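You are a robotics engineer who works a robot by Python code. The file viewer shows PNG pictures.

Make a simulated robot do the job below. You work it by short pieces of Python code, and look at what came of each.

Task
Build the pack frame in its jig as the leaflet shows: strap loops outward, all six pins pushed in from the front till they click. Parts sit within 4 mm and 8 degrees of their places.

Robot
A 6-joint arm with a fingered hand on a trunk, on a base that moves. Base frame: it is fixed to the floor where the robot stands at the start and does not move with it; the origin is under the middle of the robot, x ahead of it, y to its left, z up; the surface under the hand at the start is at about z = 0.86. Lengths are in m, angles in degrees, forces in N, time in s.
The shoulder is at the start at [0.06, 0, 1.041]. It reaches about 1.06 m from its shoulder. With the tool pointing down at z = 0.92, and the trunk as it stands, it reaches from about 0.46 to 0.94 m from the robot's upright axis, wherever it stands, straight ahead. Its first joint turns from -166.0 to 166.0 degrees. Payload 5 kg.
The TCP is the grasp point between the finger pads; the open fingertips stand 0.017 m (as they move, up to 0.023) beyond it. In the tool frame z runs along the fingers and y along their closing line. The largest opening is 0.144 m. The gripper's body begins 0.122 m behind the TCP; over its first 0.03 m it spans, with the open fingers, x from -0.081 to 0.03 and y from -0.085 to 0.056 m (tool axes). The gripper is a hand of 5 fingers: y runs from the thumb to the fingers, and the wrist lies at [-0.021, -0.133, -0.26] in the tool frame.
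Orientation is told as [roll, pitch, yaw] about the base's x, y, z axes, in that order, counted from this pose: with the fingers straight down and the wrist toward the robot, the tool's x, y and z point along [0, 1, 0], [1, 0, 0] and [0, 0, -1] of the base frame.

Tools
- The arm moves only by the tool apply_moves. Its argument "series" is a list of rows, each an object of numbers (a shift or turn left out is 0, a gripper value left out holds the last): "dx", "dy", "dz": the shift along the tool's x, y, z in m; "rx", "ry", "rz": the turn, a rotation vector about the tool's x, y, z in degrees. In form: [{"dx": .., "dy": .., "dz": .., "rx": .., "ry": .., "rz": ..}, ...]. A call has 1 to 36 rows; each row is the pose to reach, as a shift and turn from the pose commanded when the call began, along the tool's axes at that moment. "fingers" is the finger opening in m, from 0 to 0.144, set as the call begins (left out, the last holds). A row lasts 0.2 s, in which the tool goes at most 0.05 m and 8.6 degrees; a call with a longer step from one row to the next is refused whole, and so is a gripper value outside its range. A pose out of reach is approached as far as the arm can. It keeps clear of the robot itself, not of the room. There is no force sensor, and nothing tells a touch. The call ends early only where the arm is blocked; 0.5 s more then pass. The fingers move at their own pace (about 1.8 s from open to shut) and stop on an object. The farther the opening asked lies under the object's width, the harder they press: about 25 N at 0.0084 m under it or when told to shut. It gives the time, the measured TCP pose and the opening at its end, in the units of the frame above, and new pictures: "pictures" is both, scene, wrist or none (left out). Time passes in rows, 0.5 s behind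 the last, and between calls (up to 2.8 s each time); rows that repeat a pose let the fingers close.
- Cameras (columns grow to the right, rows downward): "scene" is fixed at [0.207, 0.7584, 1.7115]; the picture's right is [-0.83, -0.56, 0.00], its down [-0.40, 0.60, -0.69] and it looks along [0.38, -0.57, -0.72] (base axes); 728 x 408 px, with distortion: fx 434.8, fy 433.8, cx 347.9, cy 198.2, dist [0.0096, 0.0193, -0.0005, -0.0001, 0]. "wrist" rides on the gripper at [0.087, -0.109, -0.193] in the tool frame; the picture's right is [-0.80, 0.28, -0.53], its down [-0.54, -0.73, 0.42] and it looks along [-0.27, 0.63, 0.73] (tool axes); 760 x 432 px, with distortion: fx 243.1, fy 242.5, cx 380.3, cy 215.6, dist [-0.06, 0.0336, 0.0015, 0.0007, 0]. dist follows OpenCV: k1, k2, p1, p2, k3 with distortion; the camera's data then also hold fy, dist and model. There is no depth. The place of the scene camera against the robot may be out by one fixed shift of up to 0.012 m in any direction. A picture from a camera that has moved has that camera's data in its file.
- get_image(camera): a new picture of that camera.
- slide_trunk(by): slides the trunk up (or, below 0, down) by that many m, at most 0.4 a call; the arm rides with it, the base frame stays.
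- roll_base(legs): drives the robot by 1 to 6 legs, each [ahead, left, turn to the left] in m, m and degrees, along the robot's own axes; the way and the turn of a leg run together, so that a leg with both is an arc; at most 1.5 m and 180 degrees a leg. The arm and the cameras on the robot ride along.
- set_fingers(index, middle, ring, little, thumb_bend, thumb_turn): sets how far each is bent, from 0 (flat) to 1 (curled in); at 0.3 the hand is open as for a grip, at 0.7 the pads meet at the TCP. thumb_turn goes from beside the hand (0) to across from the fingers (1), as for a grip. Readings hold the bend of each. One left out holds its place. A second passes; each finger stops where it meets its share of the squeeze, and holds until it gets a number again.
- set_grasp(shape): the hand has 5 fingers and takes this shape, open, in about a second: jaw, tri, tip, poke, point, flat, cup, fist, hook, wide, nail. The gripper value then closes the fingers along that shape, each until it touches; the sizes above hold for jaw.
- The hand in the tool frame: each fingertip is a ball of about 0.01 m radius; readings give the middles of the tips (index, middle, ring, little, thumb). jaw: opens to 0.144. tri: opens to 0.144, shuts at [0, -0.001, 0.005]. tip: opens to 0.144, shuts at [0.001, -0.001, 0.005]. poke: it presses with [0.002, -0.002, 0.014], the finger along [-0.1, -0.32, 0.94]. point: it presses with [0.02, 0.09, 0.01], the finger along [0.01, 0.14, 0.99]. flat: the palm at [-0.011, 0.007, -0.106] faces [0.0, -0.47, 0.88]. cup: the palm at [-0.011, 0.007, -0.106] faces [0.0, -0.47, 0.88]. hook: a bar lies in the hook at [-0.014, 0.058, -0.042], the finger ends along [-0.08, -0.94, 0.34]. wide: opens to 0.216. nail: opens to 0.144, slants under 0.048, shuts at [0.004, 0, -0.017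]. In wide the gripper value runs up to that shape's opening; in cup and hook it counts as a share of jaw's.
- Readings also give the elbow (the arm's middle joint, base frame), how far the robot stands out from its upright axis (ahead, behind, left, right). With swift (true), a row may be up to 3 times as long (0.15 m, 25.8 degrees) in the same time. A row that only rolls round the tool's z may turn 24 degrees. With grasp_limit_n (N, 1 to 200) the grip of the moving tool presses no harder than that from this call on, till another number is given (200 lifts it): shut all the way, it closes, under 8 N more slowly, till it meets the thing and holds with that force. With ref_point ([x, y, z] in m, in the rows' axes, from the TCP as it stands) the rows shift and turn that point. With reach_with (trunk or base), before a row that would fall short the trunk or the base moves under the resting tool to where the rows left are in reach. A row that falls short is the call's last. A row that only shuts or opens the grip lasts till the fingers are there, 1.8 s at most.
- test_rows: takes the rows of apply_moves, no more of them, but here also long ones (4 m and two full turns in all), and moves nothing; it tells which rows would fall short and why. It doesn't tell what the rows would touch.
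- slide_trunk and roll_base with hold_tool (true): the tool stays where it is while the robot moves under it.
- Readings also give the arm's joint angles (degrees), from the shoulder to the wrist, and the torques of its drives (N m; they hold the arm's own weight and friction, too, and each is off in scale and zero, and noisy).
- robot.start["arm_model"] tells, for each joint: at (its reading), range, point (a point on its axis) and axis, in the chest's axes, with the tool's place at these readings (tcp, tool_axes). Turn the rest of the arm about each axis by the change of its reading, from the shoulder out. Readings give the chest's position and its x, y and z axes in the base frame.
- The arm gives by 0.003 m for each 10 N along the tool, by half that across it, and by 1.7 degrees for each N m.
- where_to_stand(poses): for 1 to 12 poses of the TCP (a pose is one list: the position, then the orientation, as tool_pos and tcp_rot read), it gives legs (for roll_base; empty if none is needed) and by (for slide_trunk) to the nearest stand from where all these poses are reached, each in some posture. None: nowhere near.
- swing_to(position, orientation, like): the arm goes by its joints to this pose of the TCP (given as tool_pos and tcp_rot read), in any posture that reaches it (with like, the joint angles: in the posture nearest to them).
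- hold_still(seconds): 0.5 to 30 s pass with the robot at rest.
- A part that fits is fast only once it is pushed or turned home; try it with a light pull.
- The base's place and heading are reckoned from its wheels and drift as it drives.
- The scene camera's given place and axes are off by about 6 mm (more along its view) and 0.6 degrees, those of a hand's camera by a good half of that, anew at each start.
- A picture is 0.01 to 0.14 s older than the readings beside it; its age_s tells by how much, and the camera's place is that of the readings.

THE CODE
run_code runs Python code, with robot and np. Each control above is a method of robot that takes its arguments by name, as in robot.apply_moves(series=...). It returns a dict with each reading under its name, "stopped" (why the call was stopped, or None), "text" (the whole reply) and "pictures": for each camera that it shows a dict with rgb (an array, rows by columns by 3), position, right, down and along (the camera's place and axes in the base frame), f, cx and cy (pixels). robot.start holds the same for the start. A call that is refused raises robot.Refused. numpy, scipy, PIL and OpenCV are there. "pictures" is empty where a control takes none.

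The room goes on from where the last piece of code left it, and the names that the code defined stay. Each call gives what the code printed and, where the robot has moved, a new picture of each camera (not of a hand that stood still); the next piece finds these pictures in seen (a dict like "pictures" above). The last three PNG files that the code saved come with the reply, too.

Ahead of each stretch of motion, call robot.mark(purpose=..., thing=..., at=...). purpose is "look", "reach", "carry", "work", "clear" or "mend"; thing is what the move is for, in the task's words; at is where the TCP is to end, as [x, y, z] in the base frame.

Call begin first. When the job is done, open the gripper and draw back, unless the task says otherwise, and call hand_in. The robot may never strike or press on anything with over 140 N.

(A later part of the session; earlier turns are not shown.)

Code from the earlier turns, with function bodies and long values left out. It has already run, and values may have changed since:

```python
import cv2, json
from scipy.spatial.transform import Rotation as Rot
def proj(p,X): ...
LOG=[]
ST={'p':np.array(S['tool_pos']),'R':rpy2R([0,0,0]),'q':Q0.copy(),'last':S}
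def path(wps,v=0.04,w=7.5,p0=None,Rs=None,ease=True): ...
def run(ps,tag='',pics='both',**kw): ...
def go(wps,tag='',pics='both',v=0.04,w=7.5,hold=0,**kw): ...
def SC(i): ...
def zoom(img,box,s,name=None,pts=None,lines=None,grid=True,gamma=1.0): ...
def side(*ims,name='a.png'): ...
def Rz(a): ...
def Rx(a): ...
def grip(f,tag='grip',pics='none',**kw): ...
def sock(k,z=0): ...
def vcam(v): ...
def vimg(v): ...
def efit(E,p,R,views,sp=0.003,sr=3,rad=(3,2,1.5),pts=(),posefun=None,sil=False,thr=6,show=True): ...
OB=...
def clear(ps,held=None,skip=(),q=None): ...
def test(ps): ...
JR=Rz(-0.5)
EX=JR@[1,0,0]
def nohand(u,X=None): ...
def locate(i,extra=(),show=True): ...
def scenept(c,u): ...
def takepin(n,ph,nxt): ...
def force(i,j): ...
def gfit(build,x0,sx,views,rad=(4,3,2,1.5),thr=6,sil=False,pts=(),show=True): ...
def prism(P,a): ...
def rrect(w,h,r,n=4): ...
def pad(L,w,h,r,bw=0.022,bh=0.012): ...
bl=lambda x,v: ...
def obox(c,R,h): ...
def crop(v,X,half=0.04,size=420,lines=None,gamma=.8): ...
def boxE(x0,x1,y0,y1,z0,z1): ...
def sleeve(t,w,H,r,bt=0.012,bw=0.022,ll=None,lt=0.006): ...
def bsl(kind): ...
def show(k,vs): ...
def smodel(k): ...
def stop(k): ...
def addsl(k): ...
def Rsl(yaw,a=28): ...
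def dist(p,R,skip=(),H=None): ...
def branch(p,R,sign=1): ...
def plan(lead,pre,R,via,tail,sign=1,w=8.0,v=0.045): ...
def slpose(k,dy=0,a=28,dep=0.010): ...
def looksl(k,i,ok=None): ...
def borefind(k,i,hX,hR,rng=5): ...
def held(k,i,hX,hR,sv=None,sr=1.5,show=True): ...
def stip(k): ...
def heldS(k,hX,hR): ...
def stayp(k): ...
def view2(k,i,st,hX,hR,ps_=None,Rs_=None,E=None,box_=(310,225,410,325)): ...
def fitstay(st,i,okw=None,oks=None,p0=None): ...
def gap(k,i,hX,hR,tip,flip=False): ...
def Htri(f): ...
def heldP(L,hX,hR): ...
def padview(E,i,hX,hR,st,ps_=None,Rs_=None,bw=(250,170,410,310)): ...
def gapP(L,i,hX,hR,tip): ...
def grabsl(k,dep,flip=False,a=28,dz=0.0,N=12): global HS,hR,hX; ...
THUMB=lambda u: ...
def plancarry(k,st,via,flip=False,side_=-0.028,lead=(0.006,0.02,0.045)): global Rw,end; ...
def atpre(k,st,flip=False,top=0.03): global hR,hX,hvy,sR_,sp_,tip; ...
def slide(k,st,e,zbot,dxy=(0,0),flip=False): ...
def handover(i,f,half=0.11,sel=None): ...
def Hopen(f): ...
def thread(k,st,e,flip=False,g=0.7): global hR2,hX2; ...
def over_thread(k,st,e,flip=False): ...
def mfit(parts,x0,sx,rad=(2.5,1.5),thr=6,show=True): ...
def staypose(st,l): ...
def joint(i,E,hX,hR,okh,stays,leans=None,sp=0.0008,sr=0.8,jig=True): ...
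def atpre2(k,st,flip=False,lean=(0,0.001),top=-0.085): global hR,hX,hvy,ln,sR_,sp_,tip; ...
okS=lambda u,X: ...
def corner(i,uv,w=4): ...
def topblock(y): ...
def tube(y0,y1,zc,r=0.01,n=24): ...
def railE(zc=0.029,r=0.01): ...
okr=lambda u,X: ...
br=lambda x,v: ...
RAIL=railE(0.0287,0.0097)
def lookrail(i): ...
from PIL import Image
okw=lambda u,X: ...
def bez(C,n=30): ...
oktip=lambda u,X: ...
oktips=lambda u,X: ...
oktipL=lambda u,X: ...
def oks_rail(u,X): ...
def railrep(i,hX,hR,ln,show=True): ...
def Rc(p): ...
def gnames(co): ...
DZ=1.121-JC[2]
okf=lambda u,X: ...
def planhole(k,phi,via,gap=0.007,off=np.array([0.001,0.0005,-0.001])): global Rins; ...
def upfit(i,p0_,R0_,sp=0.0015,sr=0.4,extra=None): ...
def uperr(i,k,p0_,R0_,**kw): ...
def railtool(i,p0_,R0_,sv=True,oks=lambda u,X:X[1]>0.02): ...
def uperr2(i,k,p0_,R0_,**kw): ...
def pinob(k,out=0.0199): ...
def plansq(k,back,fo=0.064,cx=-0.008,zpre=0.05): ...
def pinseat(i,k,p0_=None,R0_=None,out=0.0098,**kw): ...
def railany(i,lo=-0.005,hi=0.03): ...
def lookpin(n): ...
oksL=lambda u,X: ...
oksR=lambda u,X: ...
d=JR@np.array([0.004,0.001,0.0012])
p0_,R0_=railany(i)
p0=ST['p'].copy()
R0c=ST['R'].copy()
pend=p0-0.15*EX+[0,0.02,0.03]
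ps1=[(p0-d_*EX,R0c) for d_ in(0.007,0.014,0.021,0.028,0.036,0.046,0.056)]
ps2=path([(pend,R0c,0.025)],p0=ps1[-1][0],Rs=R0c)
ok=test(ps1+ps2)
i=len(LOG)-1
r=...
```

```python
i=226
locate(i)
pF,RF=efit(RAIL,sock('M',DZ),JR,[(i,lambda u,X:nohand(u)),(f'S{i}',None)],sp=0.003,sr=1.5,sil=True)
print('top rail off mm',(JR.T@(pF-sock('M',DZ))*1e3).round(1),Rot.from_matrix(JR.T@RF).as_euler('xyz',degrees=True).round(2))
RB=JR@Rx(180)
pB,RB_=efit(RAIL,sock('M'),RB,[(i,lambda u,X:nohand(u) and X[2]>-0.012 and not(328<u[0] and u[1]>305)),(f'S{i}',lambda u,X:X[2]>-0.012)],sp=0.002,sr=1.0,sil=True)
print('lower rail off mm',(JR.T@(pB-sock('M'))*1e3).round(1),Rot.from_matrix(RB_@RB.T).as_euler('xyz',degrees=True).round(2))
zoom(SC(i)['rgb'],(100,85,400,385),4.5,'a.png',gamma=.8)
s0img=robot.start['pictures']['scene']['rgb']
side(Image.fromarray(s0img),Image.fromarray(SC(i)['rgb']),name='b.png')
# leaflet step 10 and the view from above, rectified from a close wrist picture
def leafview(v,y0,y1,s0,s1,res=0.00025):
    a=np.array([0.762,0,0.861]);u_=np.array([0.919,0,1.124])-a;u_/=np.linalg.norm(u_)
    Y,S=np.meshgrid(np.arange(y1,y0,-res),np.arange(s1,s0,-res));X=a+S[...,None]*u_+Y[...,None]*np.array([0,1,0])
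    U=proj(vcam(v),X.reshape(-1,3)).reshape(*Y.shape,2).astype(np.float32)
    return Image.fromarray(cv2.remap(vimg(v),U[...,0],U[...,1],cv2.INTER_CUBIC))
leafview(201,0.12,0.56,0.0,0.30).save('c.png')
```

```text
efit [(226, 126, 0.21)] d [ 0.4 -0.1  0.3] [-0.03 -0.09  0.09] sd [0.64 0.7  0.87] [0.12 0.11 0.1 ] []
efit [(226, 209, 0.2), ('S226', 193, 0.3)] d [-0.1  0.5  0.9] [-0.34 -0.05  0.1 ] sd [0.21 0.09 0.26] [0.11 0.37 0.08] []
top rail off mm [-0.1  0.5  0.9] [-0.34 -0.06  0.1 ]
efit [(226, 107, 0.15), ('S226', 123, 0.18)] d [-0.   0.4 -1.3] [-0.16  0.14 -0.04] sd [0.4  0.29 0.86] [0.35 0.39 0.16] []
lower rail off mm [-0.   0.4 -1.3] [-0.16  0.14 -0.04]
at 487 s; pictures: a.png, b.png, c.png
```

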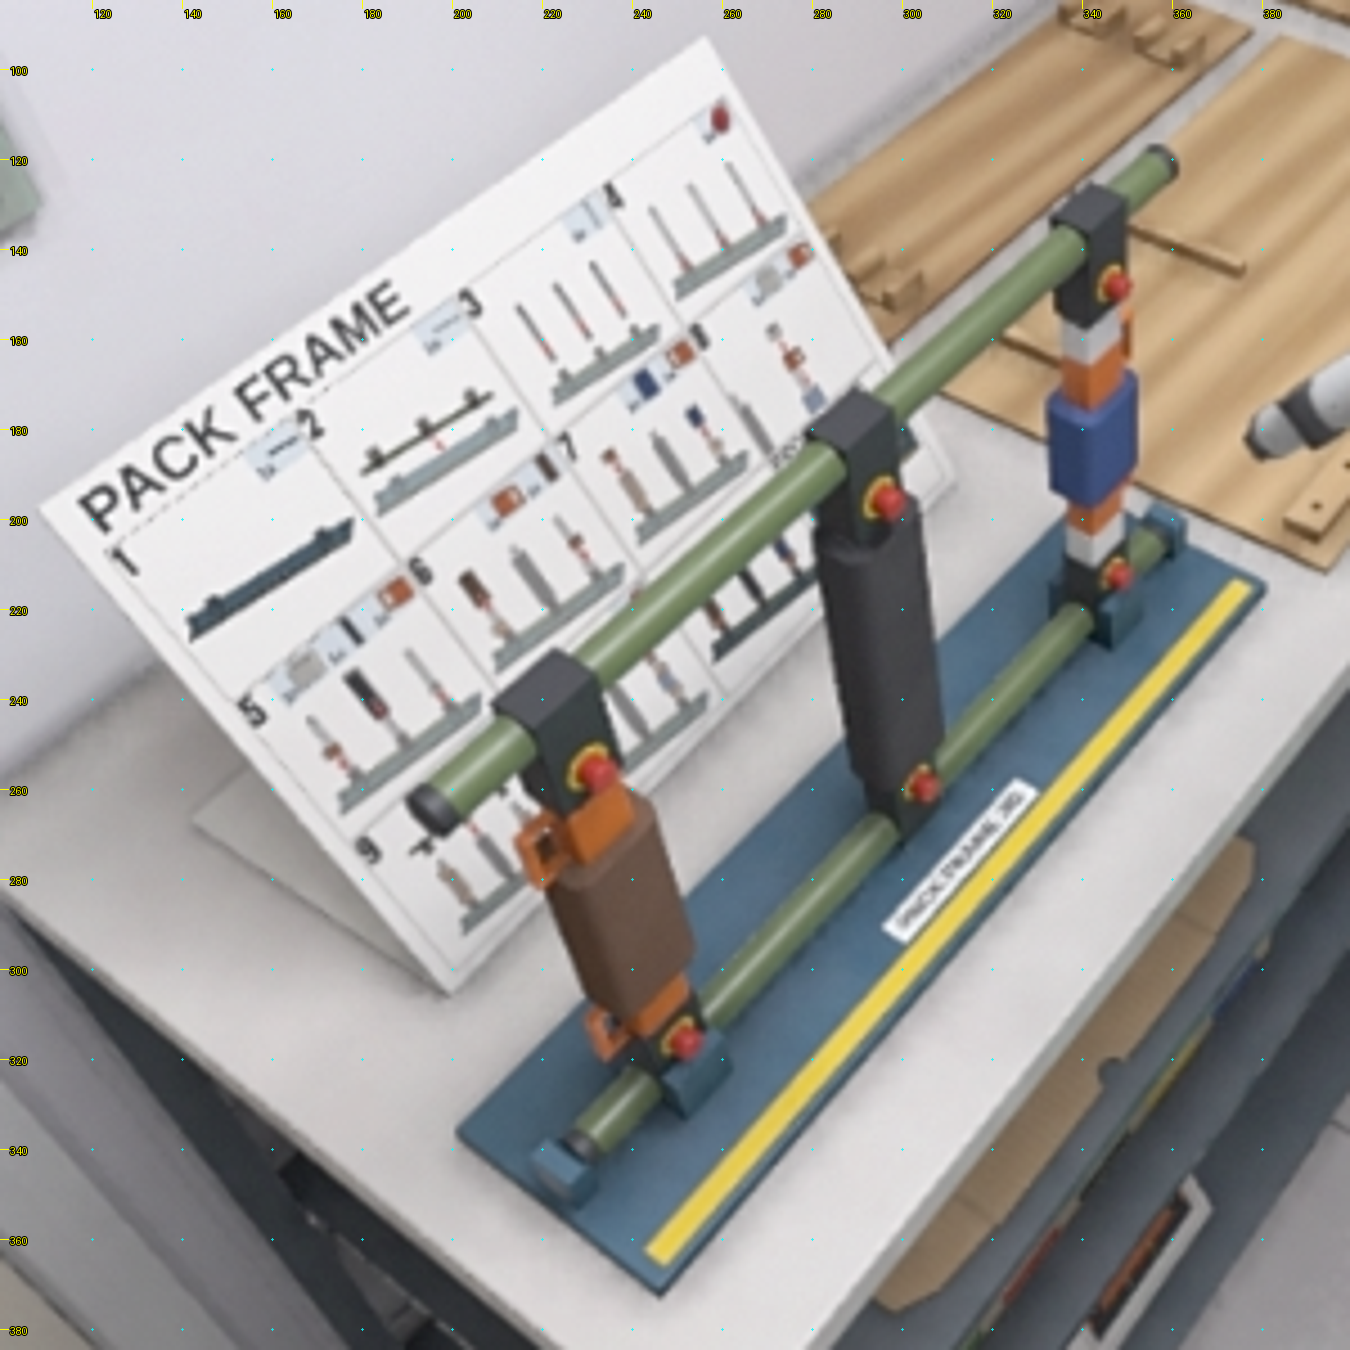

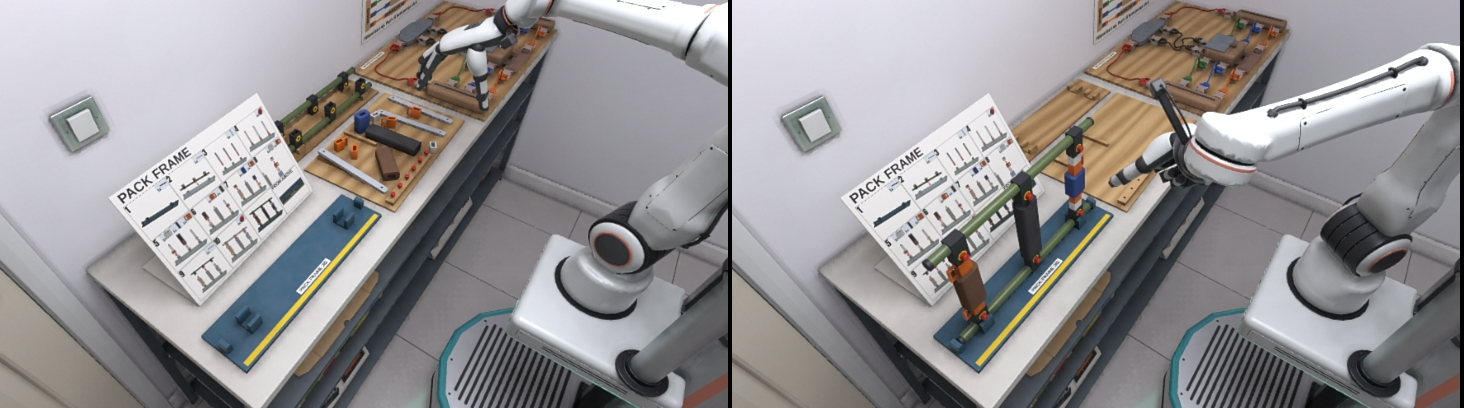

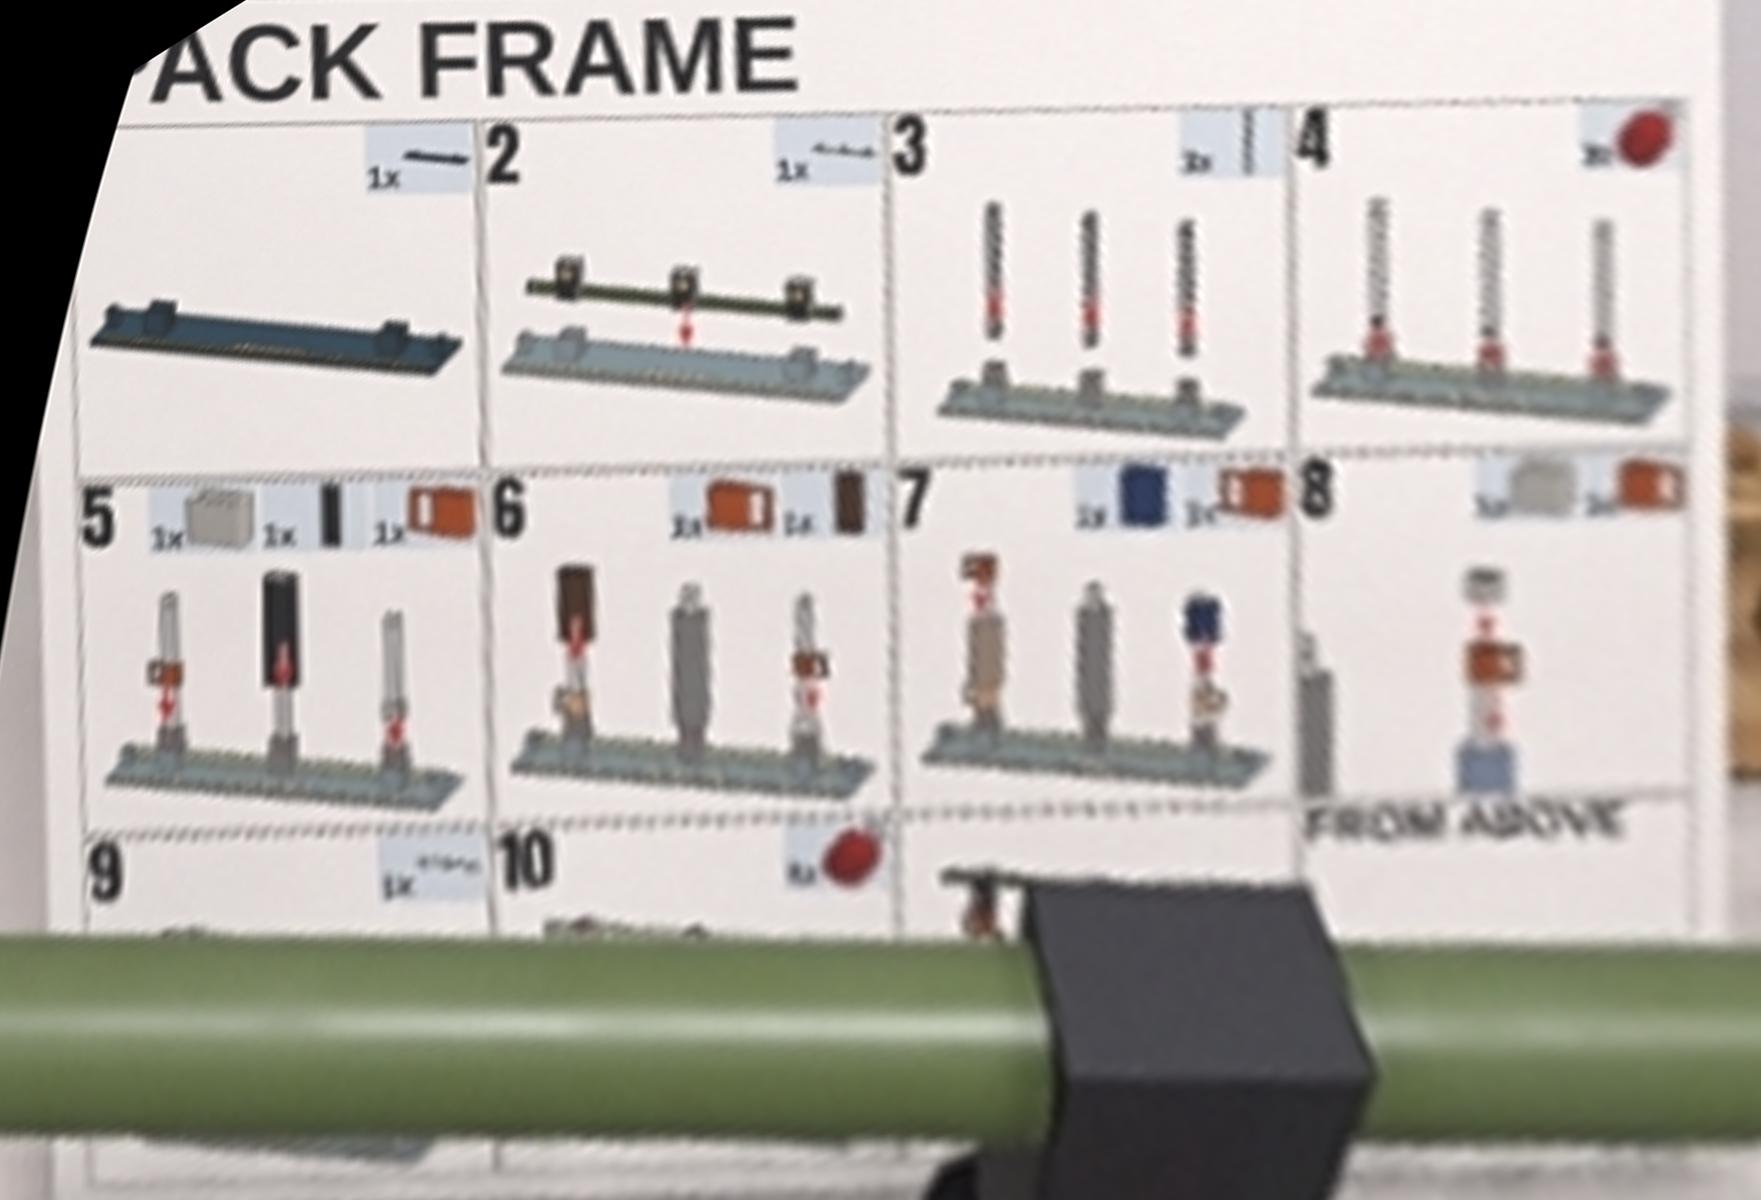

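Request:
hand_in()

```text
Handed in.
```

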